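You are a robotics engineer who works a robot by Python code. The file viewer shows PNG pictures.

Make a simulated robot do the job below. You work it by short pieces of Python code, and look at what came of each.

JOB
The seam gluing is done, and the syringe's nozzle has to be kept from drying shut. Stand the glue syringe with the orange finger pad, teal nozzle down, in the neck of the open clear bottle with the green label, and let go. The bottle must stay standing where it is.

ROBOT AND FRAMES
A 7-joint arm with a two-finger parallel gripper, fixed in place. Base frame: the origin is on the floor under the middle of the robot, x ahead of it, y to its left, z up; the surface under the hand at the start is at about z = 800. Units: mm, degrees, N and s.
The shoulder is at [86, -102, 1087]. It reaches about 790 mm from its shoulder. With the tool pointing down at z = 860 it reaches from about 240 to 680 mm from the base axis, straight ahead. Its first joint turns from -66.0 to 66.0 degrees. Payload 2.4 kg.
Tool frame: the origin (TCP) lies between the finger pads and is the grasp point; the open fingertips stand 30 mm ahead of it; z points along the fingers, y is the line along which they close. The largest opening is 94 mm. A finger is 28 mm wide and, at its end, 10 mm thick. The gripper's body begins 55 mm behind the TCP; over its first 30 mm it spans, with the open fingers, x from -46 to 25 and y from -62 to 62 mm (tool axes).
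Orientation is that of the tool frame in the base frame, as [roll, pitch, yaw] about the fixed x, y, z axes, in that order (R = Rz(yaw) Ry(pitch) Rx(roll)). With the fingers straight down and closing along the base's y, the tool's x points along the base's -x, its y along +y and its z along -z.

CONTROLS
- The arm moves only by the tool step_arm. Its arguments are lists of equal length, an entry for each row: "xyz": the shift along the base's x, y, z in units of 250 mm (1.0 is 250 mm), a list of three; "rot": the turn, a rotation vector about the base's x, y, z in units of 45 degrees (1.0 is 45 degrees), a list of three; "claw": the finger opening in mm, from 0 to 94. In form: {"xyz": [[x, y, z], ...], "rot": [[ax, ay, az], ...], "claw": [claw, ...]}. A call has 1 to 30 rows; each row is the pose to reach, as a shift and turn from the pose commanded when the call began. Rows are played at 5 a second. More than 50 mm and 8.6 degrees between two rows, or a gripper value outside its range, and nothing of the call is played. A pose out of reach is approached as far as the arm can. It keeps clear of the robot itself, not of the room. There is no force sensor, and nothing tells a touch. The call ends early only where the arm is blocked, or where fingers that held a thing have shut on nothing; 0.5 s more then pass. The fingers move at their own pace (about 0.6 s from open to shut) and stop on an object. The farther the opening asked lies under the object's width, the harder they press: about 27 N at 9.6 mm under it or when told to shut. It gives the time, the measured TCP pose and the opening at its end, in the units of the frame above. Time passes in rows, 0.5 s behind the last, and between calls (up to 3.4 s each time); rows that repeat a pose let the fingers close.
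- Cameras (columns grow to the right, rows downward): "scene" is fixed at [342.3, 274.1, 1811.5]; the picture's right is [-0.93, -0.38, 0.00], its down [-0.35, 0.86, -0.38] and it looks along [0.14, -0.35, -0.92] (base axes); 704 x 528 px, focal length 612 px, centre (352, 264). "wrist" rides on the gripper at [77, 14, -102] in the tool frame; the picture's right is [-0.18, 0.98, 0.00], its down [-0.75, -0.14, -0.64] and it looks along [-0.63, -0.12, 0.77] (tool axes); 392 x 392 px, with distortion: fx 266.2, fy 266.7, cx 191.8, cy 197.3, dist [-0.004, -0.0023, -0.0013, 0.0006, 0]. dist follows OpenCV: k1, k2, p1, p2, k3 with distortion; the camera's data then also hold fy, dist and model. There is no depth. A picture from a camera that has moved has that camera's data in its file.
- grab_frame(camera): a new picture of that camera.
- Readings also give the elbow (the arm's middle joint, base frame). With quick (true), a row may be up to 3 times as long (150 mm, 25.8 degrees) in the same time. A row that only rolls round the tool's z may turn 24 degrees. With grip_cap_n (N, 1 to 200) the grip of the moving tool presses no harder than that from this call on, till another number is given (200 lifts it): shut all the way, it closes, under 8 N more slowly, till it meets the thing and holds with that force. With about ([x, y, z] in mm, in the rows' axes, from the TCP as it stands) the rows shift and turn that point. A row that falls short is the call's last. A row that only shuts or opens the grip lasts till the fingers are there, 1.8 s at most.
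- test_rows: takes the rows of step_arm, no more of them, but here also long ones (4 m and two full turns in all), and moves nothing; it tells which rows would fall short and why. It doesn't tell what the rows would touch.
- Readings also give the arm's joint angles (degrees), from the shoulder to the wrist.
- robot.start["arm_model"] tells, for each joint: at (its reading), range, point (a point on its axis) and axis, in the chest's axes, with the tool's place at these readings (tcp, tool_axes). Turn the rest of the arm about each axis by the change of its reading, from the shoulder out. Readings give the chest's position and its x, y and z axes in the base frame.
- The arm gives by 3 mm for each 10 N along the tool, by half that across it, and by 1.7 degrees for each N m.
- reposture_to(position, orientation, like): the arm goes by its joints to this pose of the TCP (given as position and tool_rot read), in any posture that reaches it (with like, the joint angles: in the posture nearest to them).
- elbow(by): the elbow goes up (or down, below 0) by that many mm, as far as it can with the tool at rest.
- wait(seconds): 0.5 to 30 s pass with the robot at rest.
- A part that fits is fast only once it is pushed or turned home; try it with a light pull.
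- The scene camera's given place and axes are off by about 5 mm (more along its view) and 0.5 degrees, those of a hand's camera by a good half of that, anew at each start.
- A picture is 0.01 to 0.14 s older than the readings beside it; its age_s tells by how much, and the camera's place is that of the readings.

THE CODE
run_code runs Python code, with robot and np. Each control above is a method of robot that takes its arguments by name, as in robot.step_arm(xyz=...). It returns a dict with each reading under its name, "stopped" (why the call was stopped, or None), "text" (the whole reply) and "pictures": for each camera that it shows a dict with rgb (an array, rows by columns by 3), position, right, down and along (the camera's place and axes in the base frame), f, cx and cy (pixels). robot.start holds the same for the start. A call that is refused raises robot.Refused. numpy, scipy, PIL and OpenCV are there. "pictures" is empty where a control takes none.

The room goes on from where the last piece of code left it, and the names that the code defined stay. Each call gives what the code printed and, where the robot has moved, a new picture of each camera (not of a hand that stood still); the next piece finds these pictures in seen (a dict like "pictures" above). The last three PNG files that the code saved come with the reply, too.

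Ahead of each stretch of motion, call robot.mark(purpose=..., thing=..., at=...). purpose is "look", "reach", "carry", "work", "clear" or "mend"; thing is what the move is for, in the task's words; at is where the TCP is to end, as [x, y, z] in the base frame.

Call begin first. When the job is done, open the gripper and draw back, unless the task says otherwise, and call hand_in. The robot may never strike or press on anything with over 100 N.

Request:
begin()

```text
The code runs in /workdir/runs/start0.
time_s: 0.0
position: [370.1, -272.7, 1184.1]
tool_rot: [-180.0, 0.0, -179.9]
finger_gap: 93.6
joint angles: [49.8, -18.9, 6.9, 93.7, 0.0, 79.4, -31.0]
elbow: [141.7, -134.4, 1405.6]
chest position: [0.2, 0.2, 1119.1]
chest axes: [[1.0, 0.0, 0.0], [0.0, 1.0, 0.0], [0.0, 0.0, 1.0]]
at 0 s; pictures: scene, wrist
```

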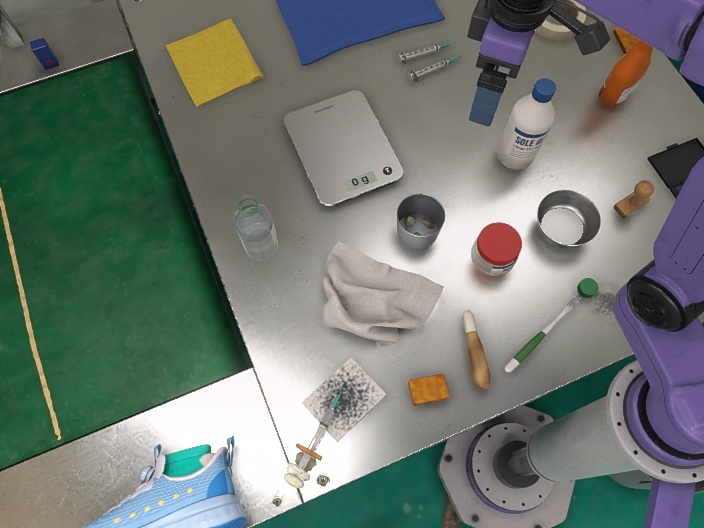

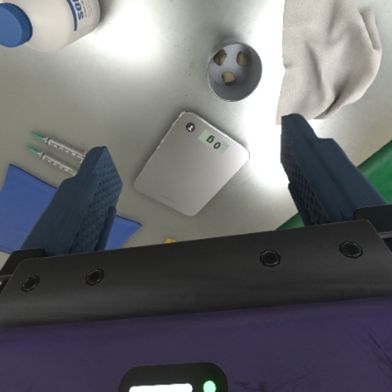

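```python
from PIL import Image
import cv2
print(robot.start.keys())
for k,v in robot.start.items():
    if k!='pictures': print(k,v)
P=robot.start['pictures']
for c in P:
    print(c,{k:v for k,v in P[c].items() if k!='rgb'})
S0=P['scene']
def crop(pic,box,s,name):
    im=Image.fromarray(pic['rgb']).crop(box)
    im=im.resize((im.width*s,im.height*s),Image.BICUBIC); im.save(name)
crop(S0,(260,350,400,510),7,'a.png')
crop(S0,(210,180,300,280),9,'b.png')
crop(S0,(0,0,704,528),2,'c.png')
```

```text
dict_keys(['stopped', 'text', 'time_s', 'position', 'tool_rot', 'finger_gap', 'joint angles', 'elbow', 'chest position', 'chest axes', 'pictures', 'arm_model'])
stopped None
text time_s: 0.0
position: [370.1, -272.7, 1184.1]
tool_rot: [-180.0, 0.0, -179.9]
finger_gap: 93.6
joint angles: [49.8, -18.9, 6.9, 93.7, 0.0, 79.4, -31.0]
elbow: [141.7, -134.4, 1405.6]
chest position: [0.2, 0.2, 1119.1]
chest axes: [[1.0, 0.0, 0.0], [0.0, 1.0, 0.0], [0.0, 0.0, 1.0]]
time_s 0.0
position [370.1, -272.7, 1184.1]
tool_rot [-180.0, 0.0, -179.9]
finger_gap 93.6
joint angles [49.8, -18.9, 6.9, 93.7, 0.0, 79.4, -31.0]
elbow [141.7, -134.4, 1405.6]
chest position [0.2, 0.2, 1119.1]
chest axes [[1.0, 0.0, 0.0], [0.0, 1.0, 0.0], [0.0, 0.0, 1.0]]
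arm_model {'at': [49.83, -18.85, 6.88, 93.68, -0.02, 79.45, -30.99], 'range': [[-64.0, 64.0], [-129.0, 129.0], [-84.0, 118.0], [2.0, 147.0], [-164.0, 164.0], [-115.0, 115.0], [-172.0, 172.0]], 'point': [[0.0, 0.0, -113.0], [86.4, -102.4, -33.0], [86.4, -102.4, 0.0], [138.9, -133.9, 285.9], [215.5, -179.9, 296.2], [369.6, -272.4, 262.7], [369.6, -272.4, 199.7]], 'axis': [[0.0, 0.0, -1.0], [0.0, 0.0, -1.0], [0.5147, 0.8573, 0.0], [0.5147, 0.8573, 0.0], [0.8428, -0.506, -0.1832], [0.5147, 0.8574, -0.0003], [-0.0002, -0.0003, -1.0]], 'slides': [False, False, False, False, False, False, False], 'tcp': [369.6, -272.5, 64.7], 'tool_axes': [[-1.0, -0.0002, 0.0002], [-0.0002, 1.0, -0.0003], [-0.0002, -0.0003, -1.0]]}
scene {'position': array([ 342.3,  274.1, 1811.5]), 'right': array([-0.926 , -0.3774,  0.    ]), 'down': array([-0.3489,  0.8562, -0.3811]), 'along': array([ 0.1438, -0.3529, -0.9245]), 'f': 611.6, 'cx': 352.0, 'cy': 264.0, 'age_s': 0.023}
wrist {'position': array([ 292.4, -257.7, 1285.4]), 'right': array([1.837e-01, 9.829e-01, 3.000e-04]), 'down': array([ 0.7543, -0.1411,  0.6412]), 'along': array([ 0.6303, -0.1176, -0.7674]), 'f': 266.2, 'cx': 191.8, 'cy': 197.3, 'fy': 266.7, 'dist': array([-0.004 , -0.0023, -0.0013,  0.0006,  0.    ]), 'model': 'radial', 'age_s': 0.038}
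at 0 s; pictures: a.png, b.png, c.png
```

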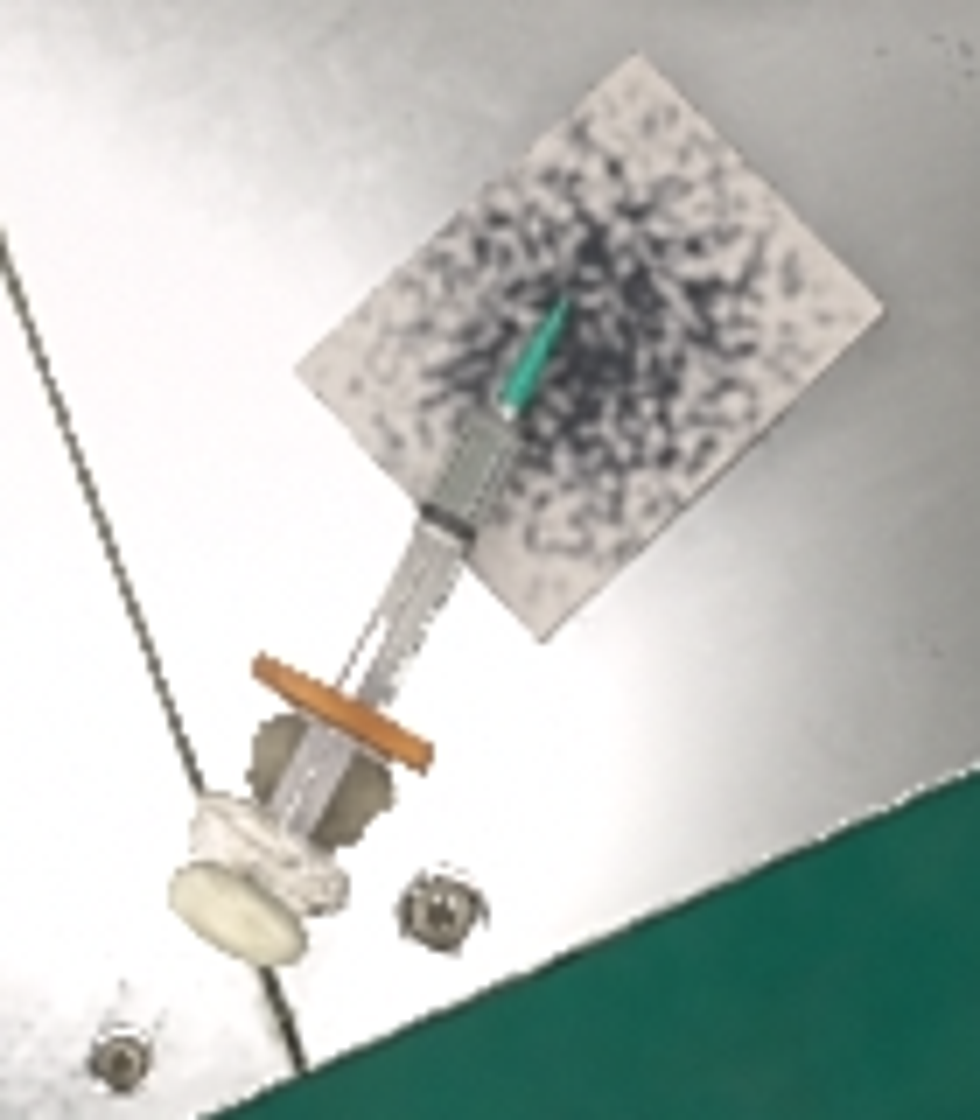

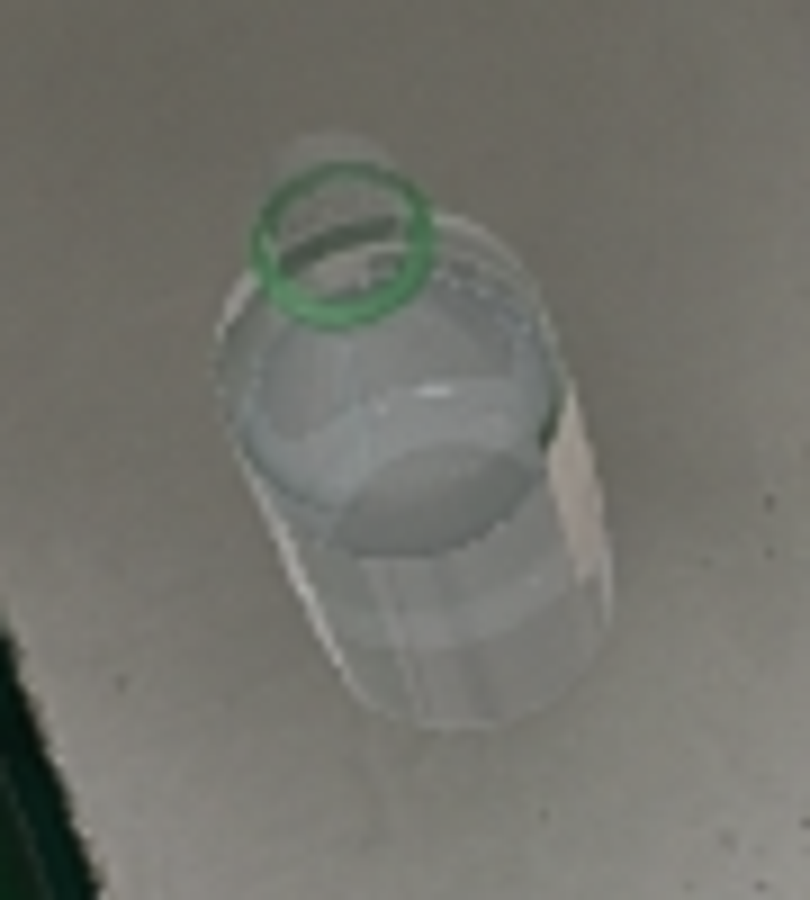

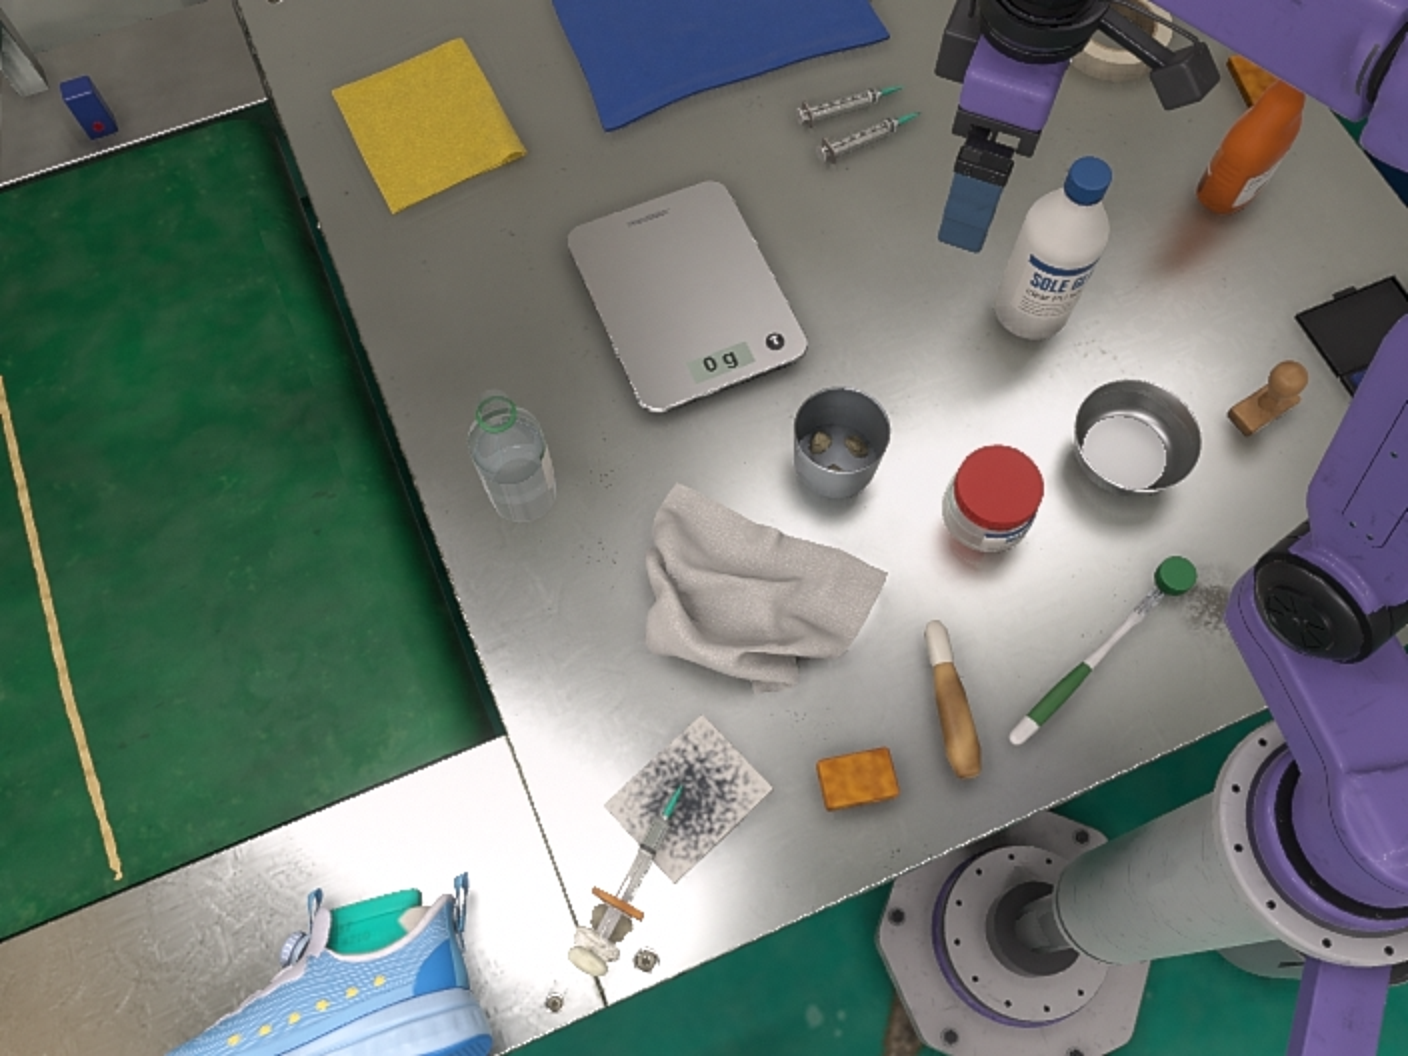

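```python
def ray(pic,u,v):
    if 'dist' in pic:
        K=np.array([[pic['f'],0,pic['cx']],[0,pic['fy'],pic['cy']],[0,0,1]])
        x,y=cv2.undistortPoints(np.array([[[u,v]]],float),K,np.array(pic['dist']))[0,0]
    else:
        x=(u-pic['cx'])/pic['f']; y=(v-pic['cy'])/pic['f']
    d=np.array(pic['right'])*x+np.array(pic['down'])*y+np.array(pic['along'])
    return np.array(pic['position'],float),d/np.linalg.norm(d)
def atz(pic,u,v,z):
    o,d=ray(pic,u,v); return o+d*(z-o[2])/d[2]
def proj(pic,p):
    q=np.array(p,float)-pic['position']
    x=q@pic['right']/(q@pic['along']); y=q@pic['down']/(q@pic['along'])
    if 'dist' in pic:
        k1,k2,p1,p2,k3=pic['dist']; r2=x*x+y*y
        s=1+k1*r2+k2*r2*r2
        x,y=x*s+2*p1*x*y+p2*(r2+2*x*x),y*s+p1*(r2+2*y*y)+2*p2*x*y
    return np.array([x*pic['f']+pic['cx'],y*pic.get('fy',pic['f'])+pic['cy']]).T
np.set_printoptions(precision=1,suppress=True)
def ca(x,y): return 260+x/7-.5,350+y/7-.5
def cb(x,y): return 210+x/9-.5,180+y/9-.5
for n,p in dict(tip=ca(567,297),hub=ca(508,410),stop=ca(447,525),fl=ca(343,712),flL=ca(255,660),flR=ca(430,762),thumb=ca(238,915),prop=ca(322,780),white=ca(270,855),bbase=cb(475,610),ring=cb(343,245),top=cb(333,190)).items():
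    print(n,np.round(p,1),[atz(S0,*p,z) for z in (800,820,850,900,950)])
for p in [(253,368),(303,500),(135,50),(440,440),(620,360)]: print(p,atz(S0,*p,800))
fr=[robot.grab_frame(camera='scene') for i in range(12)]
print(fr[0].keys())
A=np.mean([f['pictures']['scene']['rgb'].astype(float) for f in fr],0)
print(np.std([f['pictures']['scene']['rgb'].astype(float) for f in fr],0).mean())
SA=dict(S0); SA['rgb']=A.astype(np.uint8)
crop(SA,(270,425,340,500),14,'a.png')
im=A[185:270,220:290]; im=np.clip((im-80)*3,0,255).astype(np.uint8)
Image.fromarray(im).resize((70*12,85*12),Image.BICUBIC).save('b.png')
```

```text
tip [340.5 391.9] [array([431.2, 106.2, 800. ]), array([429.4, 109.5, 820. ]), array([426.8, 114.5, 850. ]), array([422.4, 122.8, 900. ]), array([418. , 131.1, 950. ])]
hub [332.1 408.1] [array([433.8, 135.6, 800. ]), array([432. , 138.3, 820. ]), array([429.3, 142.4, 850. ]), array([424.8, 149.3, 900. ]), array([420.3, 156.1, 950. ])]
stop [323.4 424.5] [array([436.7, 165. , 800. ]), array([434.8, 167.1, 820. ]), array([432. , 170.4, 850. ]), array([427.4, 175.8, 900. ]), array([422.7, 181.2, 950. ])]
fl [308.5 451.2] [array([442.2, 212. , 800. ]), array([440.3, 213.2, 820. ]), array([437.3, 215. , 850. ]), array([432.4, 218.1, 900. ]), array([427.4, 221.2, 950. ])]
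flL [295.9 443.8] [array([465.4, 209.1, 800. ]), array([463. , 210.4, 820. ]), array([459.3, 212.3, 850. ]), array([453.2, 215.5, 900. ]), array([447.1, 218.7, 950. ])]
flR [320.9 458.4] [array([419.7, 214.5, 800. ]), array([418.1, 215.7, 820. ]), array([415.8, 217.4, 850. ]), array([412. , 220.4, 900. ]), array([408.2, 223.3, 950. ])]
thumb [293.5 480.2] [array([446.4, 260.6, 800. ]), array([444.4, 260.9, 820. ]), array([441.3, 261.3, 850. ]), array([436.1, 262. , 900. ]), array([431. , 262.6, 950. ])]
prop [305.5 460.9] [array([440.7, 227.2, 800. ]), array([438.7, 228.2, 820. ]), array([435.8, 229.6, 850. ]), array([431. , 231.9, 900. ]), array([426.1, 234.2, 950. ])]
white [298.1 471.6] [array([445. , 246.3, 800. ]), array([443. , 246.9, 820. ]), array([439.9, 247.7, 850. ]), array([434.8, 249.1, 900. ]), array([429.8, 250.4, 950. ])]
bbase [262.3 247.3] [array([662.3, -81.1, 800. ]), array([656., -74., 820.]), array([646.5, -63.5, 850. ]), array([630.7, -45.9, 900. ]), array([614.8, -28.4, 950. ])]
ring [247.6 206.7] [array([ 723. , -145.5,  800. ]), array([ 715.5, -137.2,  820. ]), array([ 704.2, -124.7,  850. ]), array([ 685.4, -104. ,  900. ]), array([666.5, -83.2, 950. ])]
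top [246.5 200.6] [array([ 730.5, -156.3,  800. ]), array([ 722.9, -147.8,  820. ]), array([ 711.4, -135. ,  850. ]), array([ 692.2, -113.7,  900. ]), array([673. , -92.4, 950. ])]
(253, 368) [581.9 124.6 800. ]
(303, 500) [421.  281.4 800. ]
(135, 50) [1102.3 -388.9  800. ]
(440, 440) [254.4 116.8 800. ]
(620, 360) [  16.8 -120.4  800. ]
dict_keys(['stopped', 'text', 'taken', 'pictures'])
0.7099804251290796
at 0 s; pictures: a.png, b.png
```

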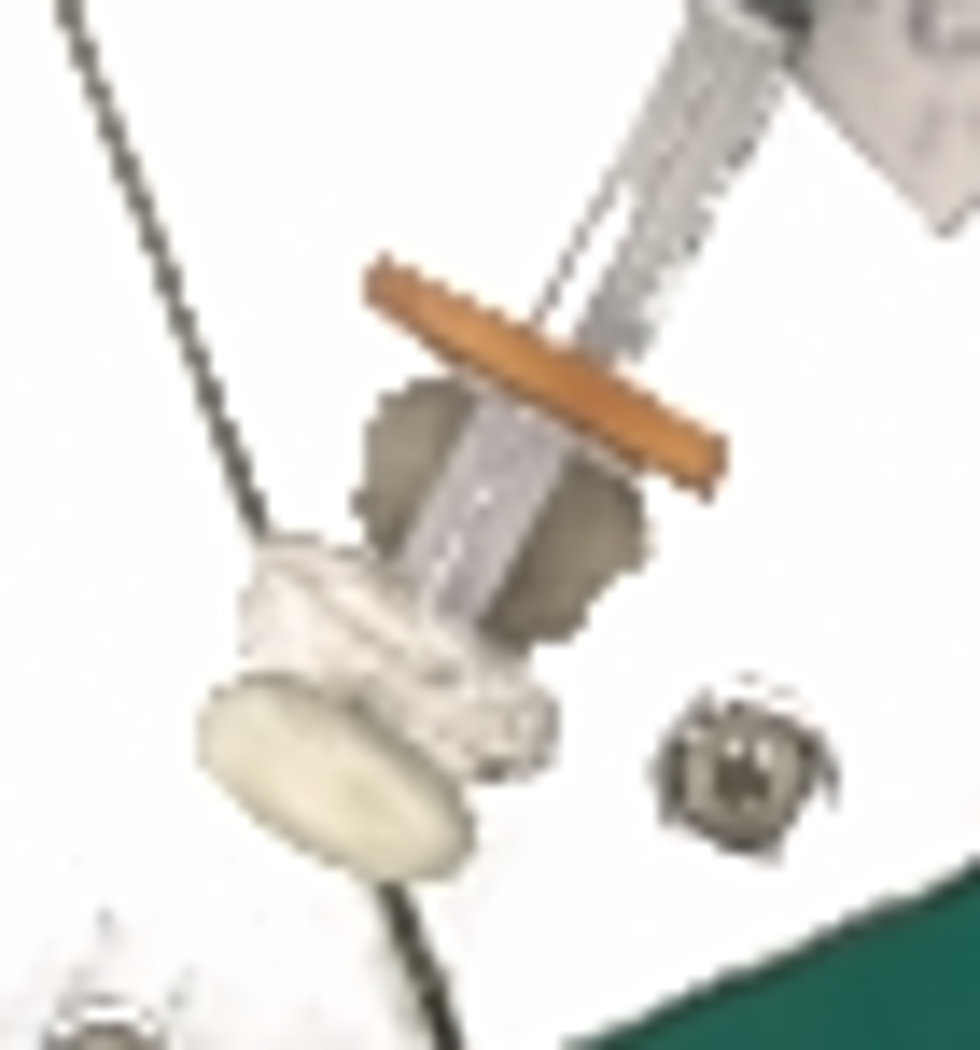

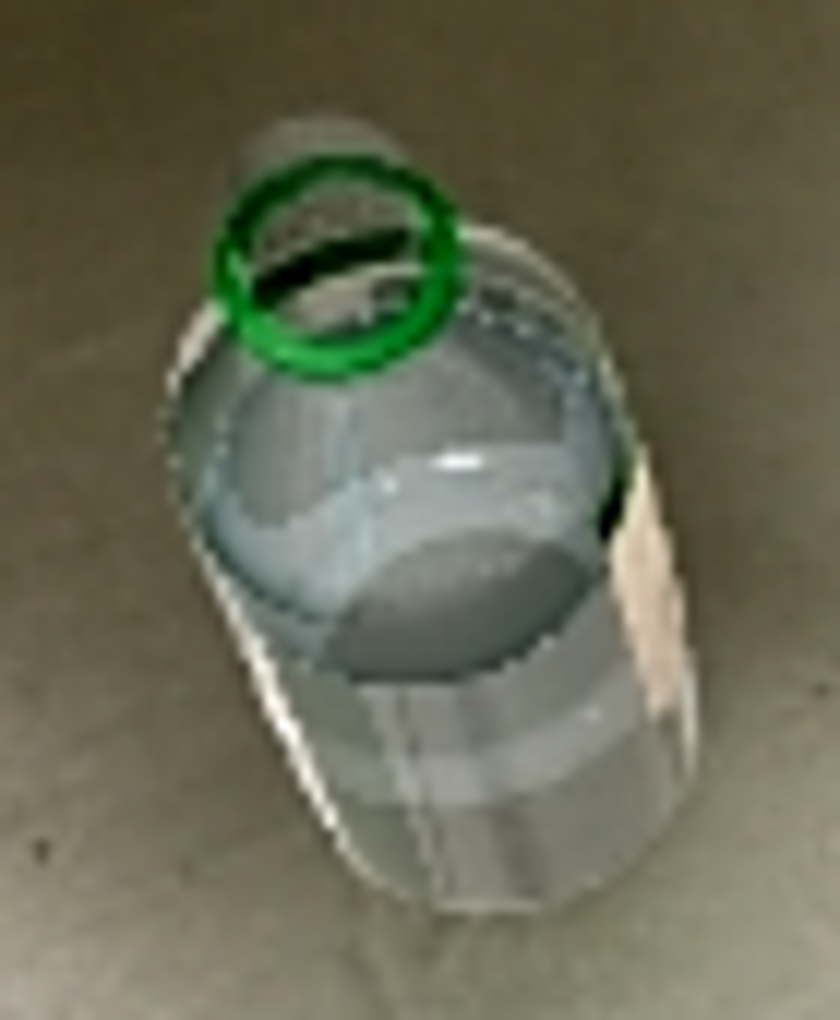

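```python
from scipy.spatial.transform import Rotation as Rot, Slerp
from scipy.interpolate import CubicSpline
def R_of(rpy): return Rot.from_euler('xyz',rpy,degrees=True)
cmd={'p':np.array(robot.start['position'],float),'R':R_of([180,0,180]),'claw':94.0}
def rows_from(poses):
    xyz=[((p-cmd['p'])/250).tolist() for p,R,c in poses]
    rot=[((R*cmd['R'].inv()).as_rotvec(degrees=True)/45).tolist() for p,R,c in poses]
    return dict(xyz=xyz,rot=rot,claw=[float(c) for p,R,c in poses])
def ease(n):
    t=np.arange(1,n+1)/n
    return 0.5-0.5*np.cos(np.pi*t)
def line(p,R=None,claw=None,n=None,ctrl=None,vmax=40,wmax=7):
    p=np.array(p,float); R=cmd['R'] if R is None else R; claw=cmd['claw'] if claw is None else claw
    rv=(R*cmd['R'].inv()).as_rotvec()
    L=np.linalg.norm(p-cmd['p']) if ctrl is None else 2*max(np.linalg.norm(np.array(ctrl)-cmd['p']),np.linalg.norm(np.array(ctrl)-p))
    if n is None: n=int(max(2,np.ceil(max(L/vmax,np.degrees(np.linalg.norm(rv))/wmax)*np.pi/2)))
    out=[]
    for s in ease(n):
        q=cmd['p']+(p-cmd['p'])*s if ctrl is None else (1-s)**2*cmd['p']+2*s*(1-s)*np.array(ctrl)+s*s*p
        out.append((q,Rot.from_rotvec(rv*s)*cmd['R'],cmd['claw']+(claw-cmd['claw'])*s))
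    return out
def steps(poses):
    pp=[(cmd['p'],cmd['R'],0)]+poses
    return len(poses),max(np.linalg.norm(a[0]-b[0]) for a,b in zip(pp,pp[1:])),max(np.degrees((a[1]*b[1].inv()).magnitude()) for a,b in zip(pp,pp[1:]))
def play(poses,**kw):
    r=robot.step_arm(**rows_from(poses),**kw)
    cmd['p'],cmd['R'],cmd['claw']=poses[-1]
    print(r['text']); print('stopped',r['stopped'])
    return r
Rg=R_of([180,0,85.5])
ps=line([440,222,935],Rg,60,ctrl=[425,100,1130],n=24)
print(steps(ps))
print(robot.test_rows(**rows_from(ps))['text'])
def Rside(yaw,down=0):
    z=np.array([np.cos(np.radians(yaw))*np.cos(np.radians(down)),np.sin(np.radians(yaw))*np.cos(np.radians(down)),-np.sin(np.radians(down))])
    y=np.cross(z,[0,0,1.]); y/=np.linalg.norm(y); x=np.cross(y,z)
    return Rot.from_matrix(np.c_[x,y,z])
for yaw in (0,20,40,60,80):
    t=[(np.array([440,222,935.]),Rg,60),(np.array([440,200,835.]),Rg,60),(np.array([450,190,980.]),Rg,60),(np.array([662,-81,1110.]),Rside(yaw),60),(np.array([662,-81,990.]),Rside(yaw),60)]
    print(yaw,robot.test_rows(**rows_from(t))['text'])
```

```text
(24, np.float64(38.135895285603425), np.float64(6.167362582397437))
every row is in reach
0 every row is in reach
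20 every row is in reach
40 every row is in reach
60 every row is in reach
80 would fall short: row 5 (row 5: the arm can't take that pose from this posture; short by 11.0 mm and 0.0 degrees; no clear posture reaches the last pose from here; it does with the tool turned by [10.0, -2.0, -11.0] degrees about the base axes)
at 0 s; pictures: scene, wrist
```

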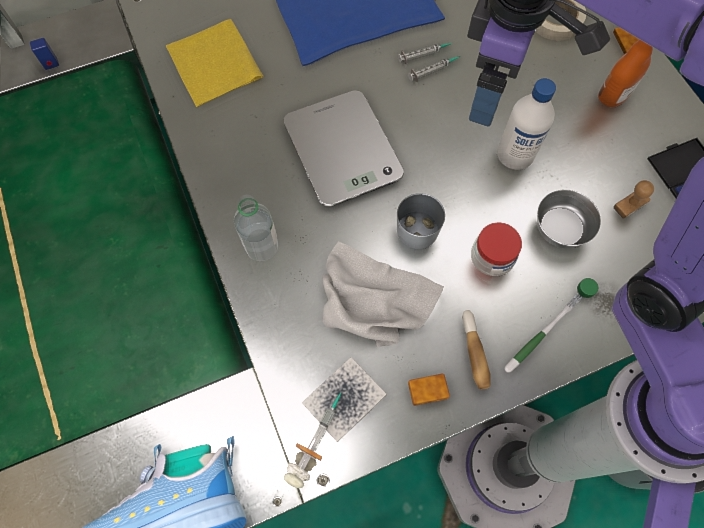

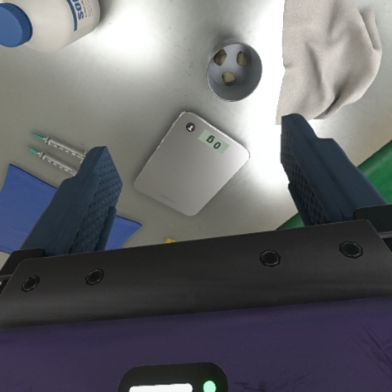

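```python
W0=robot.start['pictures']['wrist']
robot.mark(purpose='reach',thing='glue syringe with the orange finger pad',at=[440,222,935])
r=play(ps)
W1=r['pictures']['wrist']; S1=r['pictures']['scene']
crop(W1,(0,0,392,392),3,'a.png')
```

```text
time_s: 5.1
position: [439.2, 221.6, 934.8]
tool_rot: [179.8, -0.1, 85.6]
finger_gap: 60.8
joint angles: [-16.1, -14.7, 35.3, 111.0, 0.1, 33.5, 125.1]
elbow: [290.6, 132.5, 1344.3]
joints allow a turn about the tool's z of: [50.0, -300.0]
chest position: [0.2, 0.2, 1119.1]
chest axes: [[1.0, 0.0, 0.0], [0.0, 1.0, 0.0], [0.0, 0.0, 1.0]]
stopped None
Traceback (most recent call last):
  File "code4", line 5, in <module>
    W1=r['pictures']['wrist']; S1=r['pictures']['scene']
       ~~~~~~~~~~~~~^^^^^^^^^
KeyError: 'wrist'
at 5 s; pictures: scene, wrist
```

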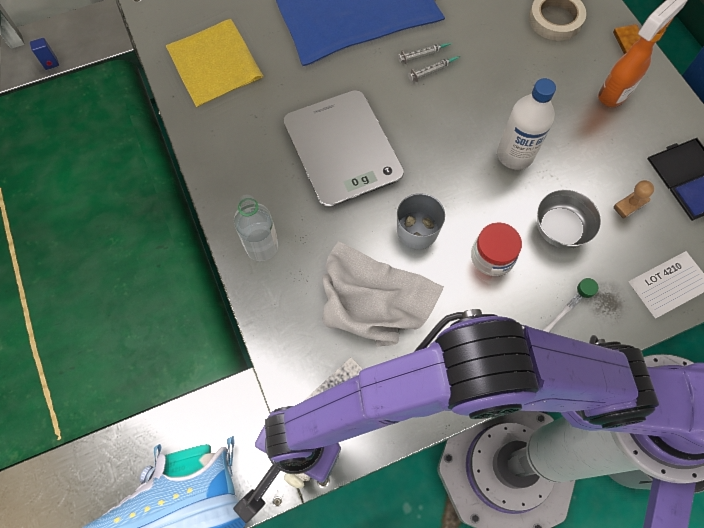

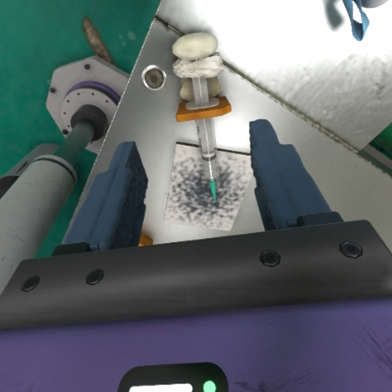

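```python
def grab(c,n=8):
    fr=[robot.grab_frame(camera=c)['pictures'][c] for i in range(n)]
    p=dict(fr[-1]); p['rgb']=np.mean([f['rgb'].astype(float) for f in fr],0).round().astype(np.uint8); return p
W1=grab('wrist'); S1=grab('scene')
print({k:v for k,v in W1.items() if k!='rgb'})
crop(W1,(150,20,260,130),10,'a.png')
crop(W1,(150,110,270,240),9,'b.png')
```

```text
{'position': array([ 458.7,  298.2, 1037.5]), 'right': array([ 1. , -0.3,  0. ]), 'down': array([-0.2, -0.7,  0.6]), 'along': array([-0.2, -0.6, -0.8]), 'f': 266.2, 'cx': 191.8, 'cy': 197.3, 'fy': 266.7, 'dist': array([-0., -0., -0.,  0.,  0.]), 'model': 'radial', 'age_s': 0.022}
at 5 s; pictures: a.png, b.png
```

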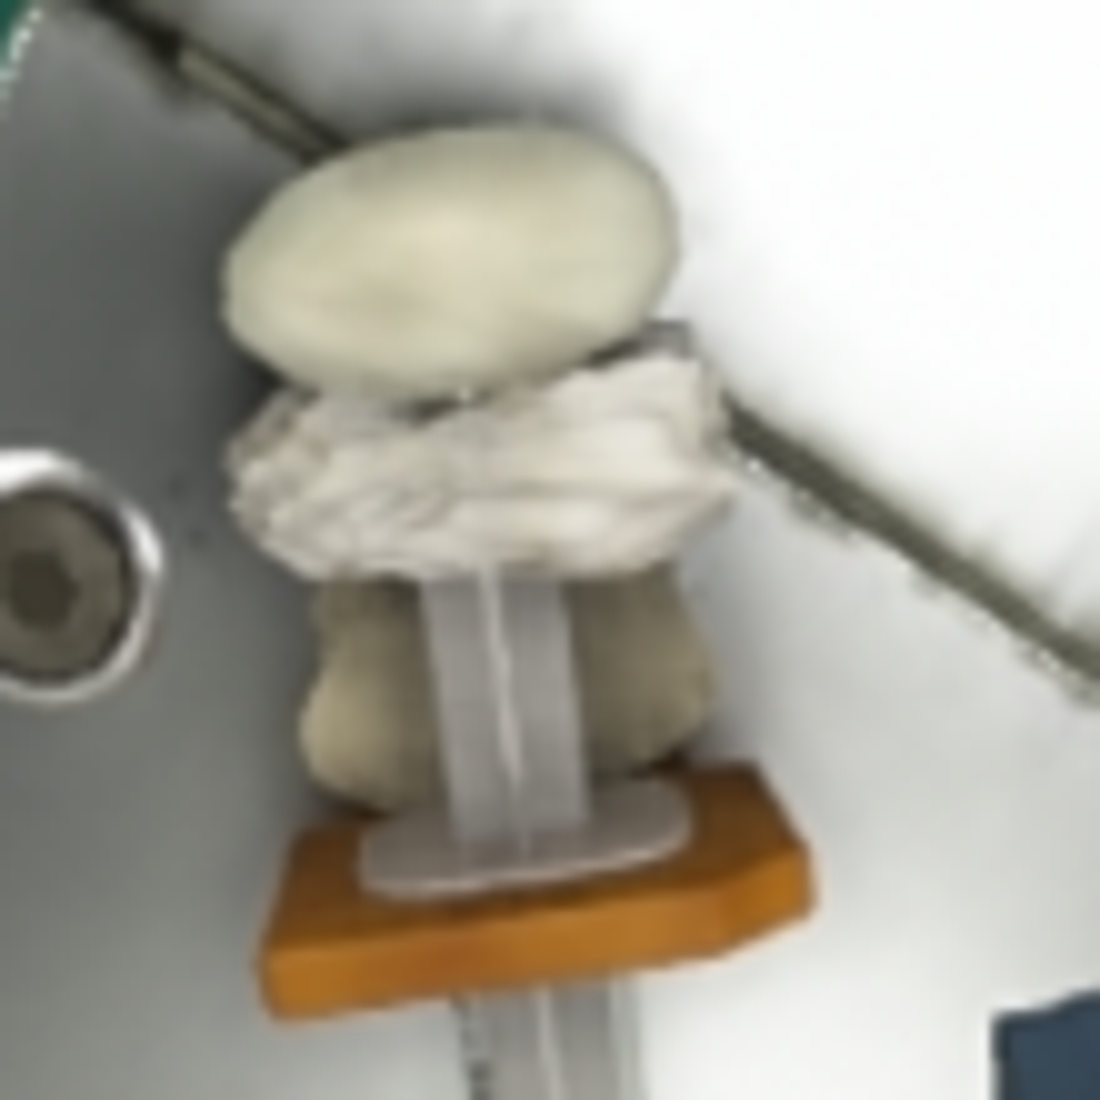

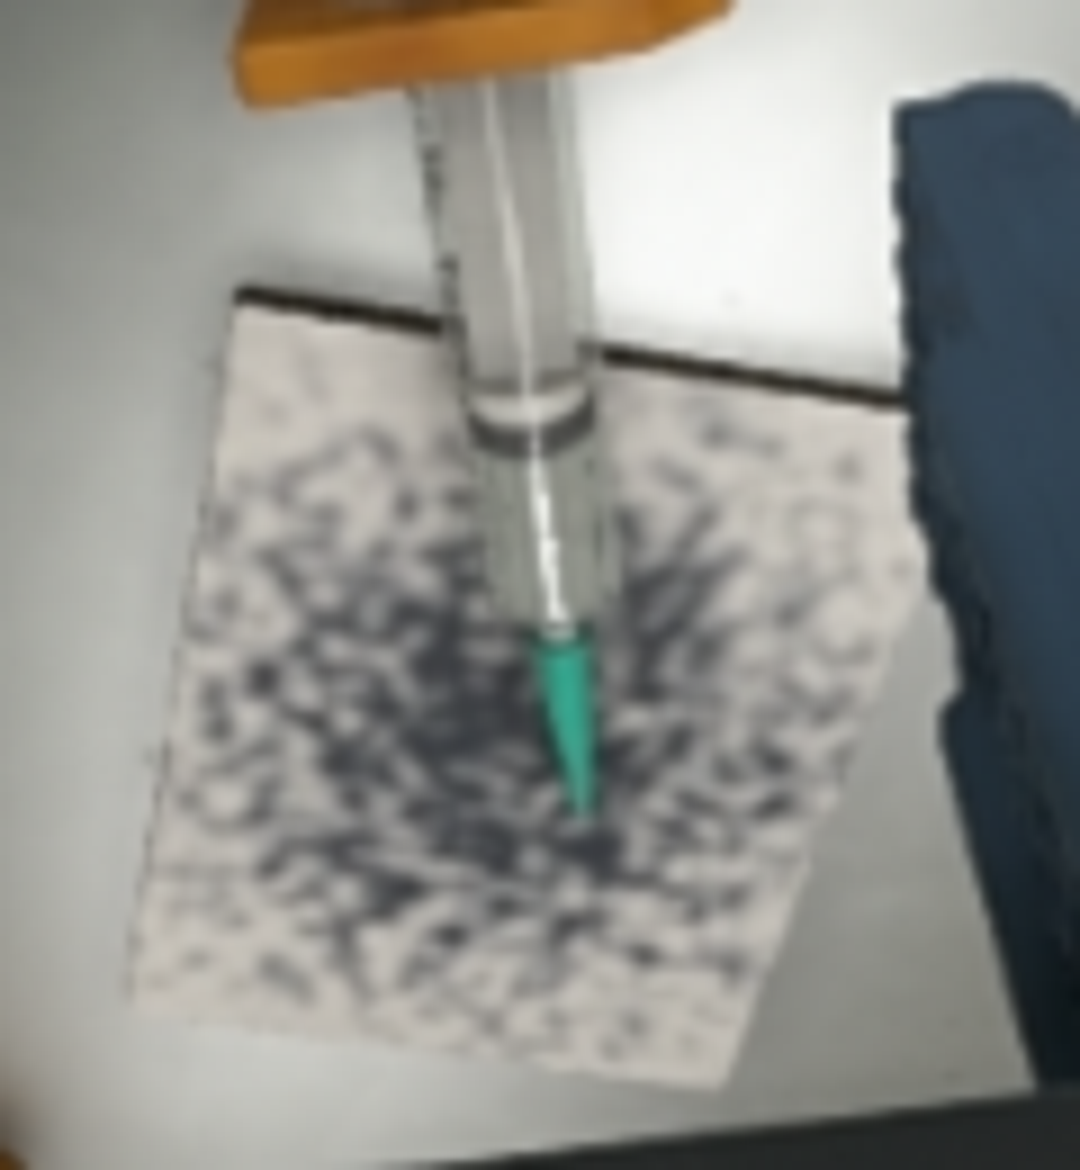

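```python
def tri(*obs):
    A=np.zeros((3,3)); b=np.zeros(3); rs=[]
    for pic,uv in obs:
        o,d=ray(pic,*uv); M=np.eye(3)-np.outer(d,d); w=1.0 if 'dist' in pic else 0.1
        A+=w*M; b+=w*M@o; rs.append((o,M))
    p=np.linalg.solve(A,b); return p,[M@(o-p) for o,M in rs]
def wa(x,y): return 150+x/10-.5,20+y/10-.5
def wb(x,y): return 150+x/9-.5,110+y/9-.5
pts=dict(tip=(ca(567,297),wb(585,822)),hub=(ca(509,405),wb(563,642)),stop=(ca(447,523),wb(532,425)),
 thumb=(ca(238,915),wa(450,258)),white=(ca(270,855),wa(480,470)),screw=(ca(443,913),wa(40,580)),
 c1=(ca(543,643),wb(238,303)),c2=(ca(886,310),wb(128,1003)),c3=(ca(638,52),wb(722,1093)),
 padTL=(ca(427,765),wa(265,985)))
for n,(a,b) in pts.items():
    print(n,*tri((S0,a),(W1,b)), 'z800',atz(W1,*b,800))
crop(W1,(0,0,392,392),3,'a.png')
crop(W0,(0,0,392,392),3,'b.png')
crop(S1,(270,20,590,260),4,'c.png')
```

```text
tip [433.7 107.3 814. ] [array([-3.7,  1.1, -0.5]), array([ 0.4, -0.1,  0.1])] z800 [432.5  95.2 800. ]
hub [436.9 135.1 814.5] [array([-4.1,  1.3, -0.5]), array([ 0.4, -0.1,  0.1])] z800 [435.9 124.3 800. ]
stop [439.8 164.6 815.3] [array([-4.3,  1.5, -0.6]), array([ 0.4, -0.2,  0.1])] z800 [439.  155.2 800. ]
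thumb [450.1 257.4 801.5] [array([-3.8,  3.3, -0.4]), array([ 0.4, -0.3,  0. ])] z800 [450.5 256.8 800. ]
white [448.8 243.4 808. ] [array([-4.6,  3.1, -0.6]), array([ 0.5, -0.3,  0.1])] z800 [449.  241.2 800. ]
screw [407.7 239.3 784.6] [array([-2.5,  3.2, -0.2]), array([ 0.2, -0.3,  0. ])] z800 [411.  242.6 800. ]
c1 [410.3 178.  797.9] [array([-4.1,  2.6, -0.5]), array([ 0.4, -0.3,  0. ])] z800 [411.1 178.8 800. ]
c2 [363.6  78.7 799. ] [array([-3. ,  1.7, -0.4]), array([ 0.3, -0.2,  0. ])] z800 [364.3  79.4 800. ]
c3 [441.1  46.  805.6] [array([-3.7,  0.7, -0.5]), array([ 0.4, -0.1,  0.1])] z800 [441.   39.8 800. ]
padTL [422.5 213.6 824.3] [array([-4.3,  3.1, -0.5]), array([ 0.4, -0.3,  0.1])] z800 [418.8 203.6 800. ]
at 5 s; pictures: a.png, b.png, c.png
```

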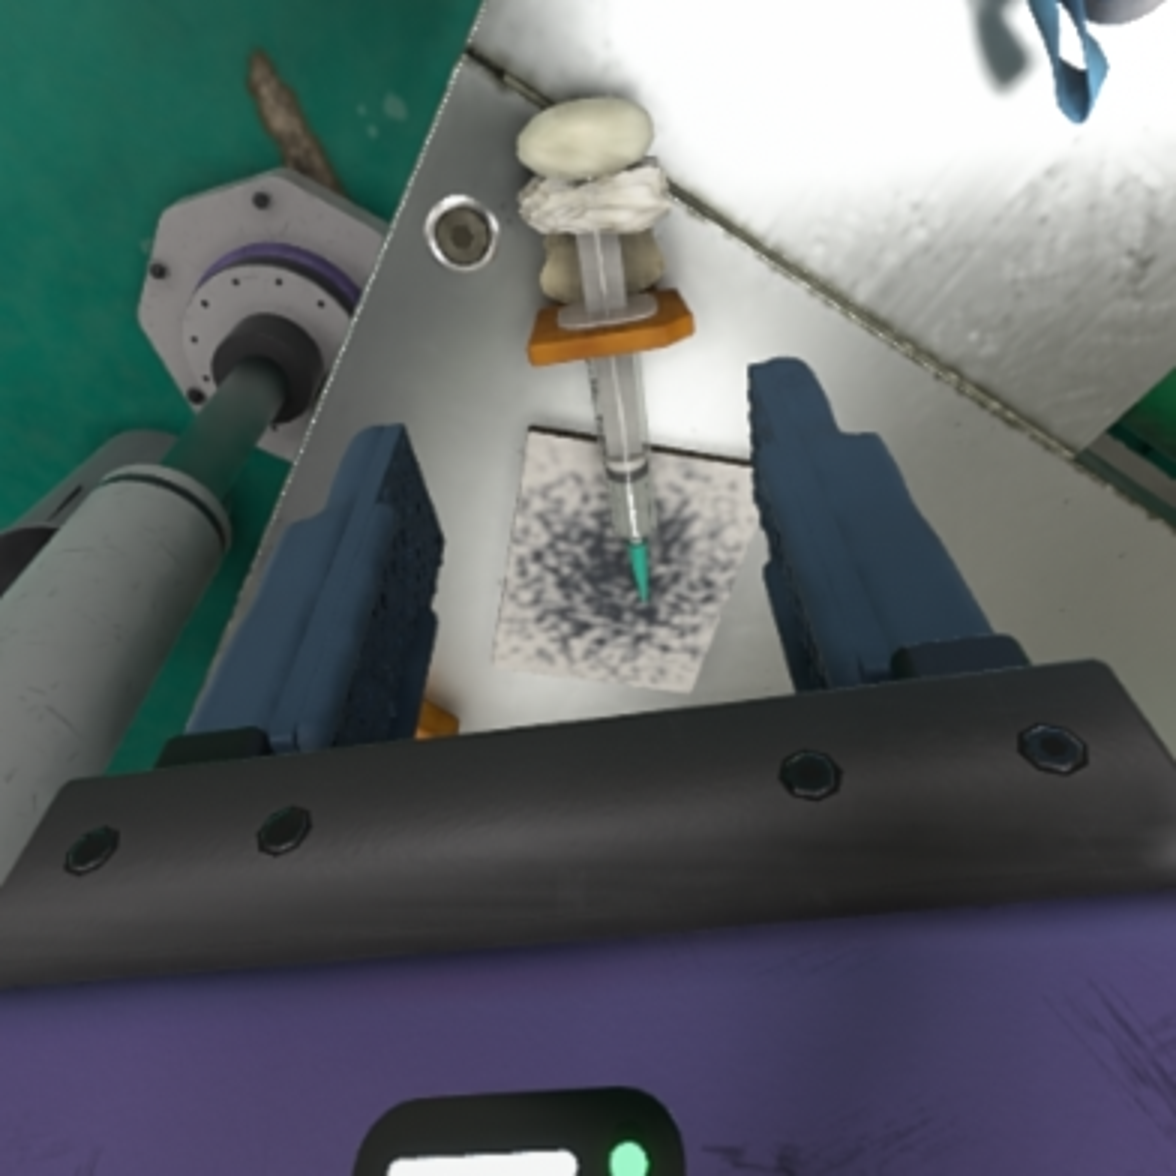

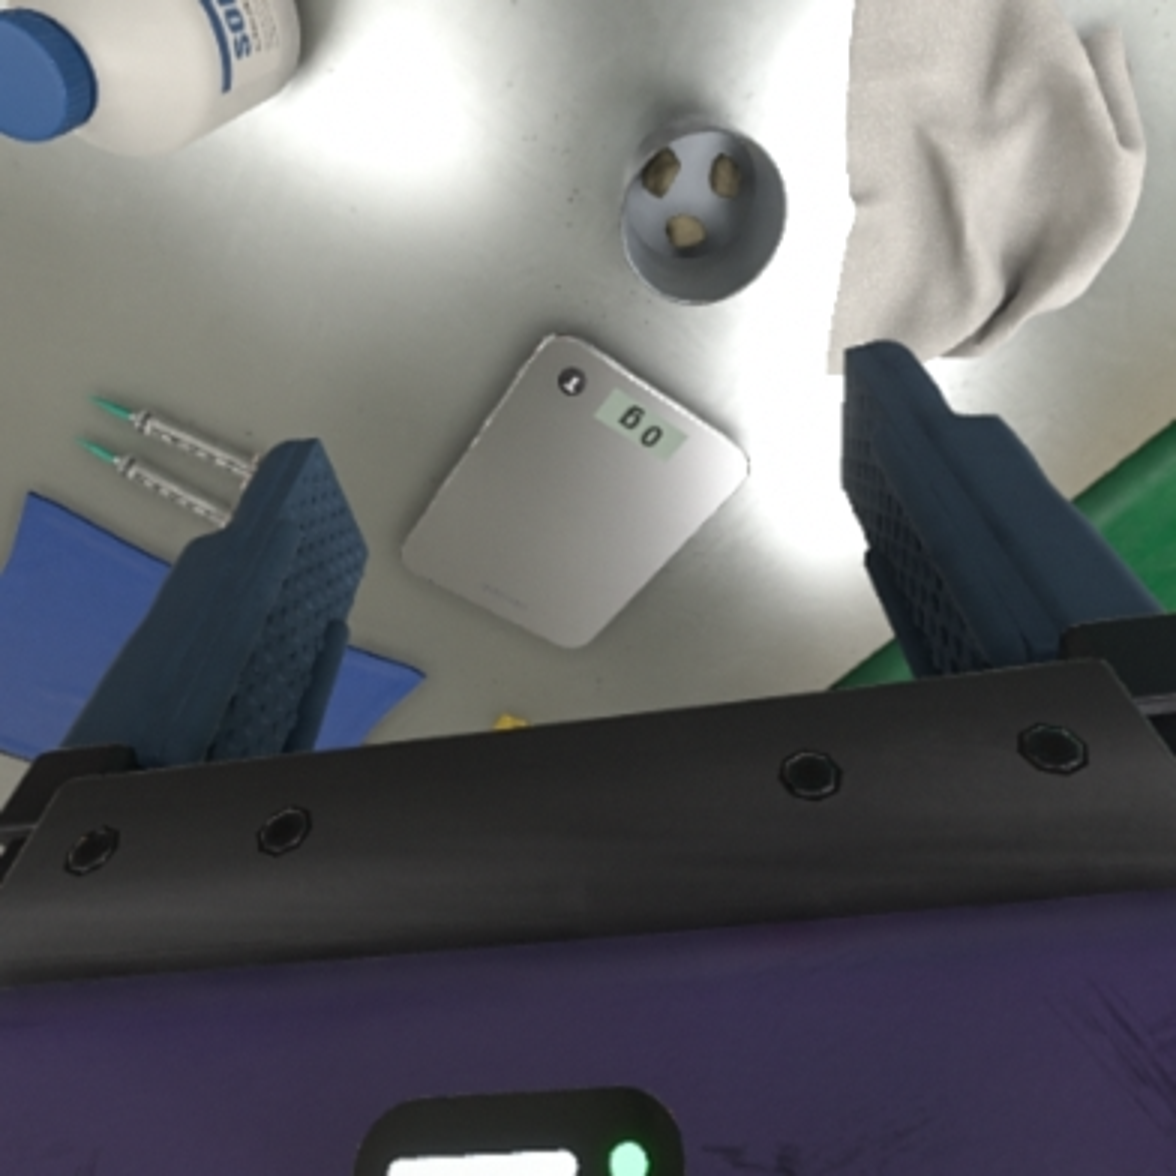

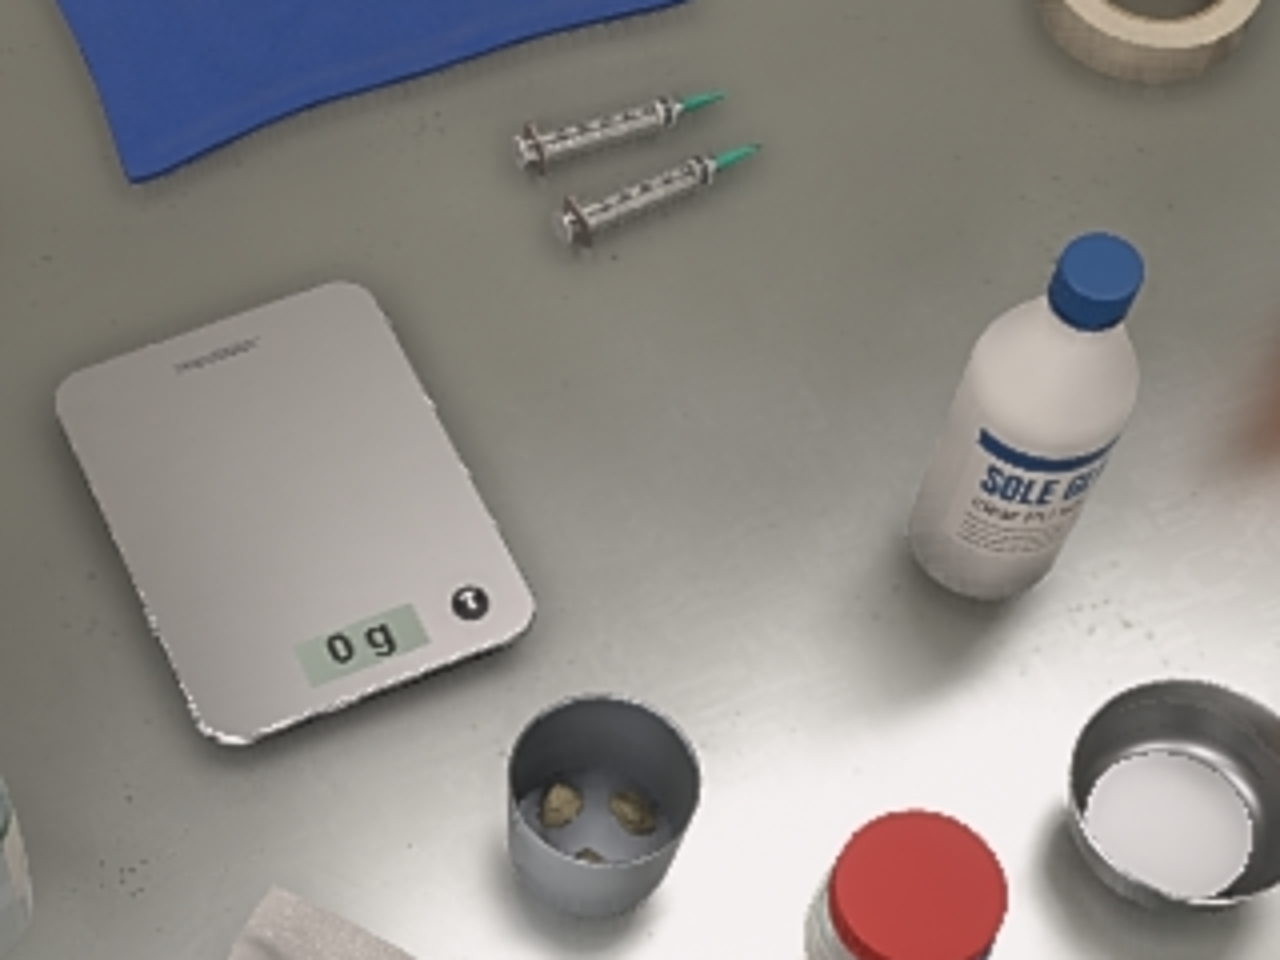

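```python
from PIL import ImageDraw
def cropm(pic,box,s,name,marks=(),gain=1.0,off=0,lines=()):
    a=np.clip((pic['rgb'].astype(float)-off)*gain,0,255).astype(np.uint8)
    im=Image.fromarray(a).crop(box); im=im.resize((im.width*s,im.height*s),Image.BICUBIC)
    d=ImageDraw.Draw(im)
    T=lambda m:((m[0]+.5-box[0])*s,(m[1]+.5-box[1])*s)
    for m in marks:
        x,y=T(m); d.ellipse([x-2,y-2,x+2,y+2],fill='red')
    for l in lines: d.line([T(m) for m in l],fill='red',width=1)
    im.save(name)
T0=(np.array([370.1,-272.7,1184.1]),R_of([-180,0,-179.9])); T1=(np.array([439.2,221.6,934.8]),R_of([179.8,-.1,85.6]))
def tips(T,g): return [T[0]+T[1].apply([sx*14,sy*g/2,30]) for sx in(1,-1) for sy in (-1,1)]
cropm(W0,(80,100,320,220),6,'a.png',[proj(W0,p) for p in tips(T0,93.6)],gain=1.8)
cropm(W1,(80,100,320,220),6,'b.png',[proj(W1,p) for p in tips(T1,60.8)],gain=1.8)
cropm(S0,(455,50,535,135),12,'c.png',[proj(S0,p) for p in tips(T0,93.6)+tips(T0,113.6)],gain=1.5)
```

```text
at 5 s; pictures: a.png, b.png, c.png
```

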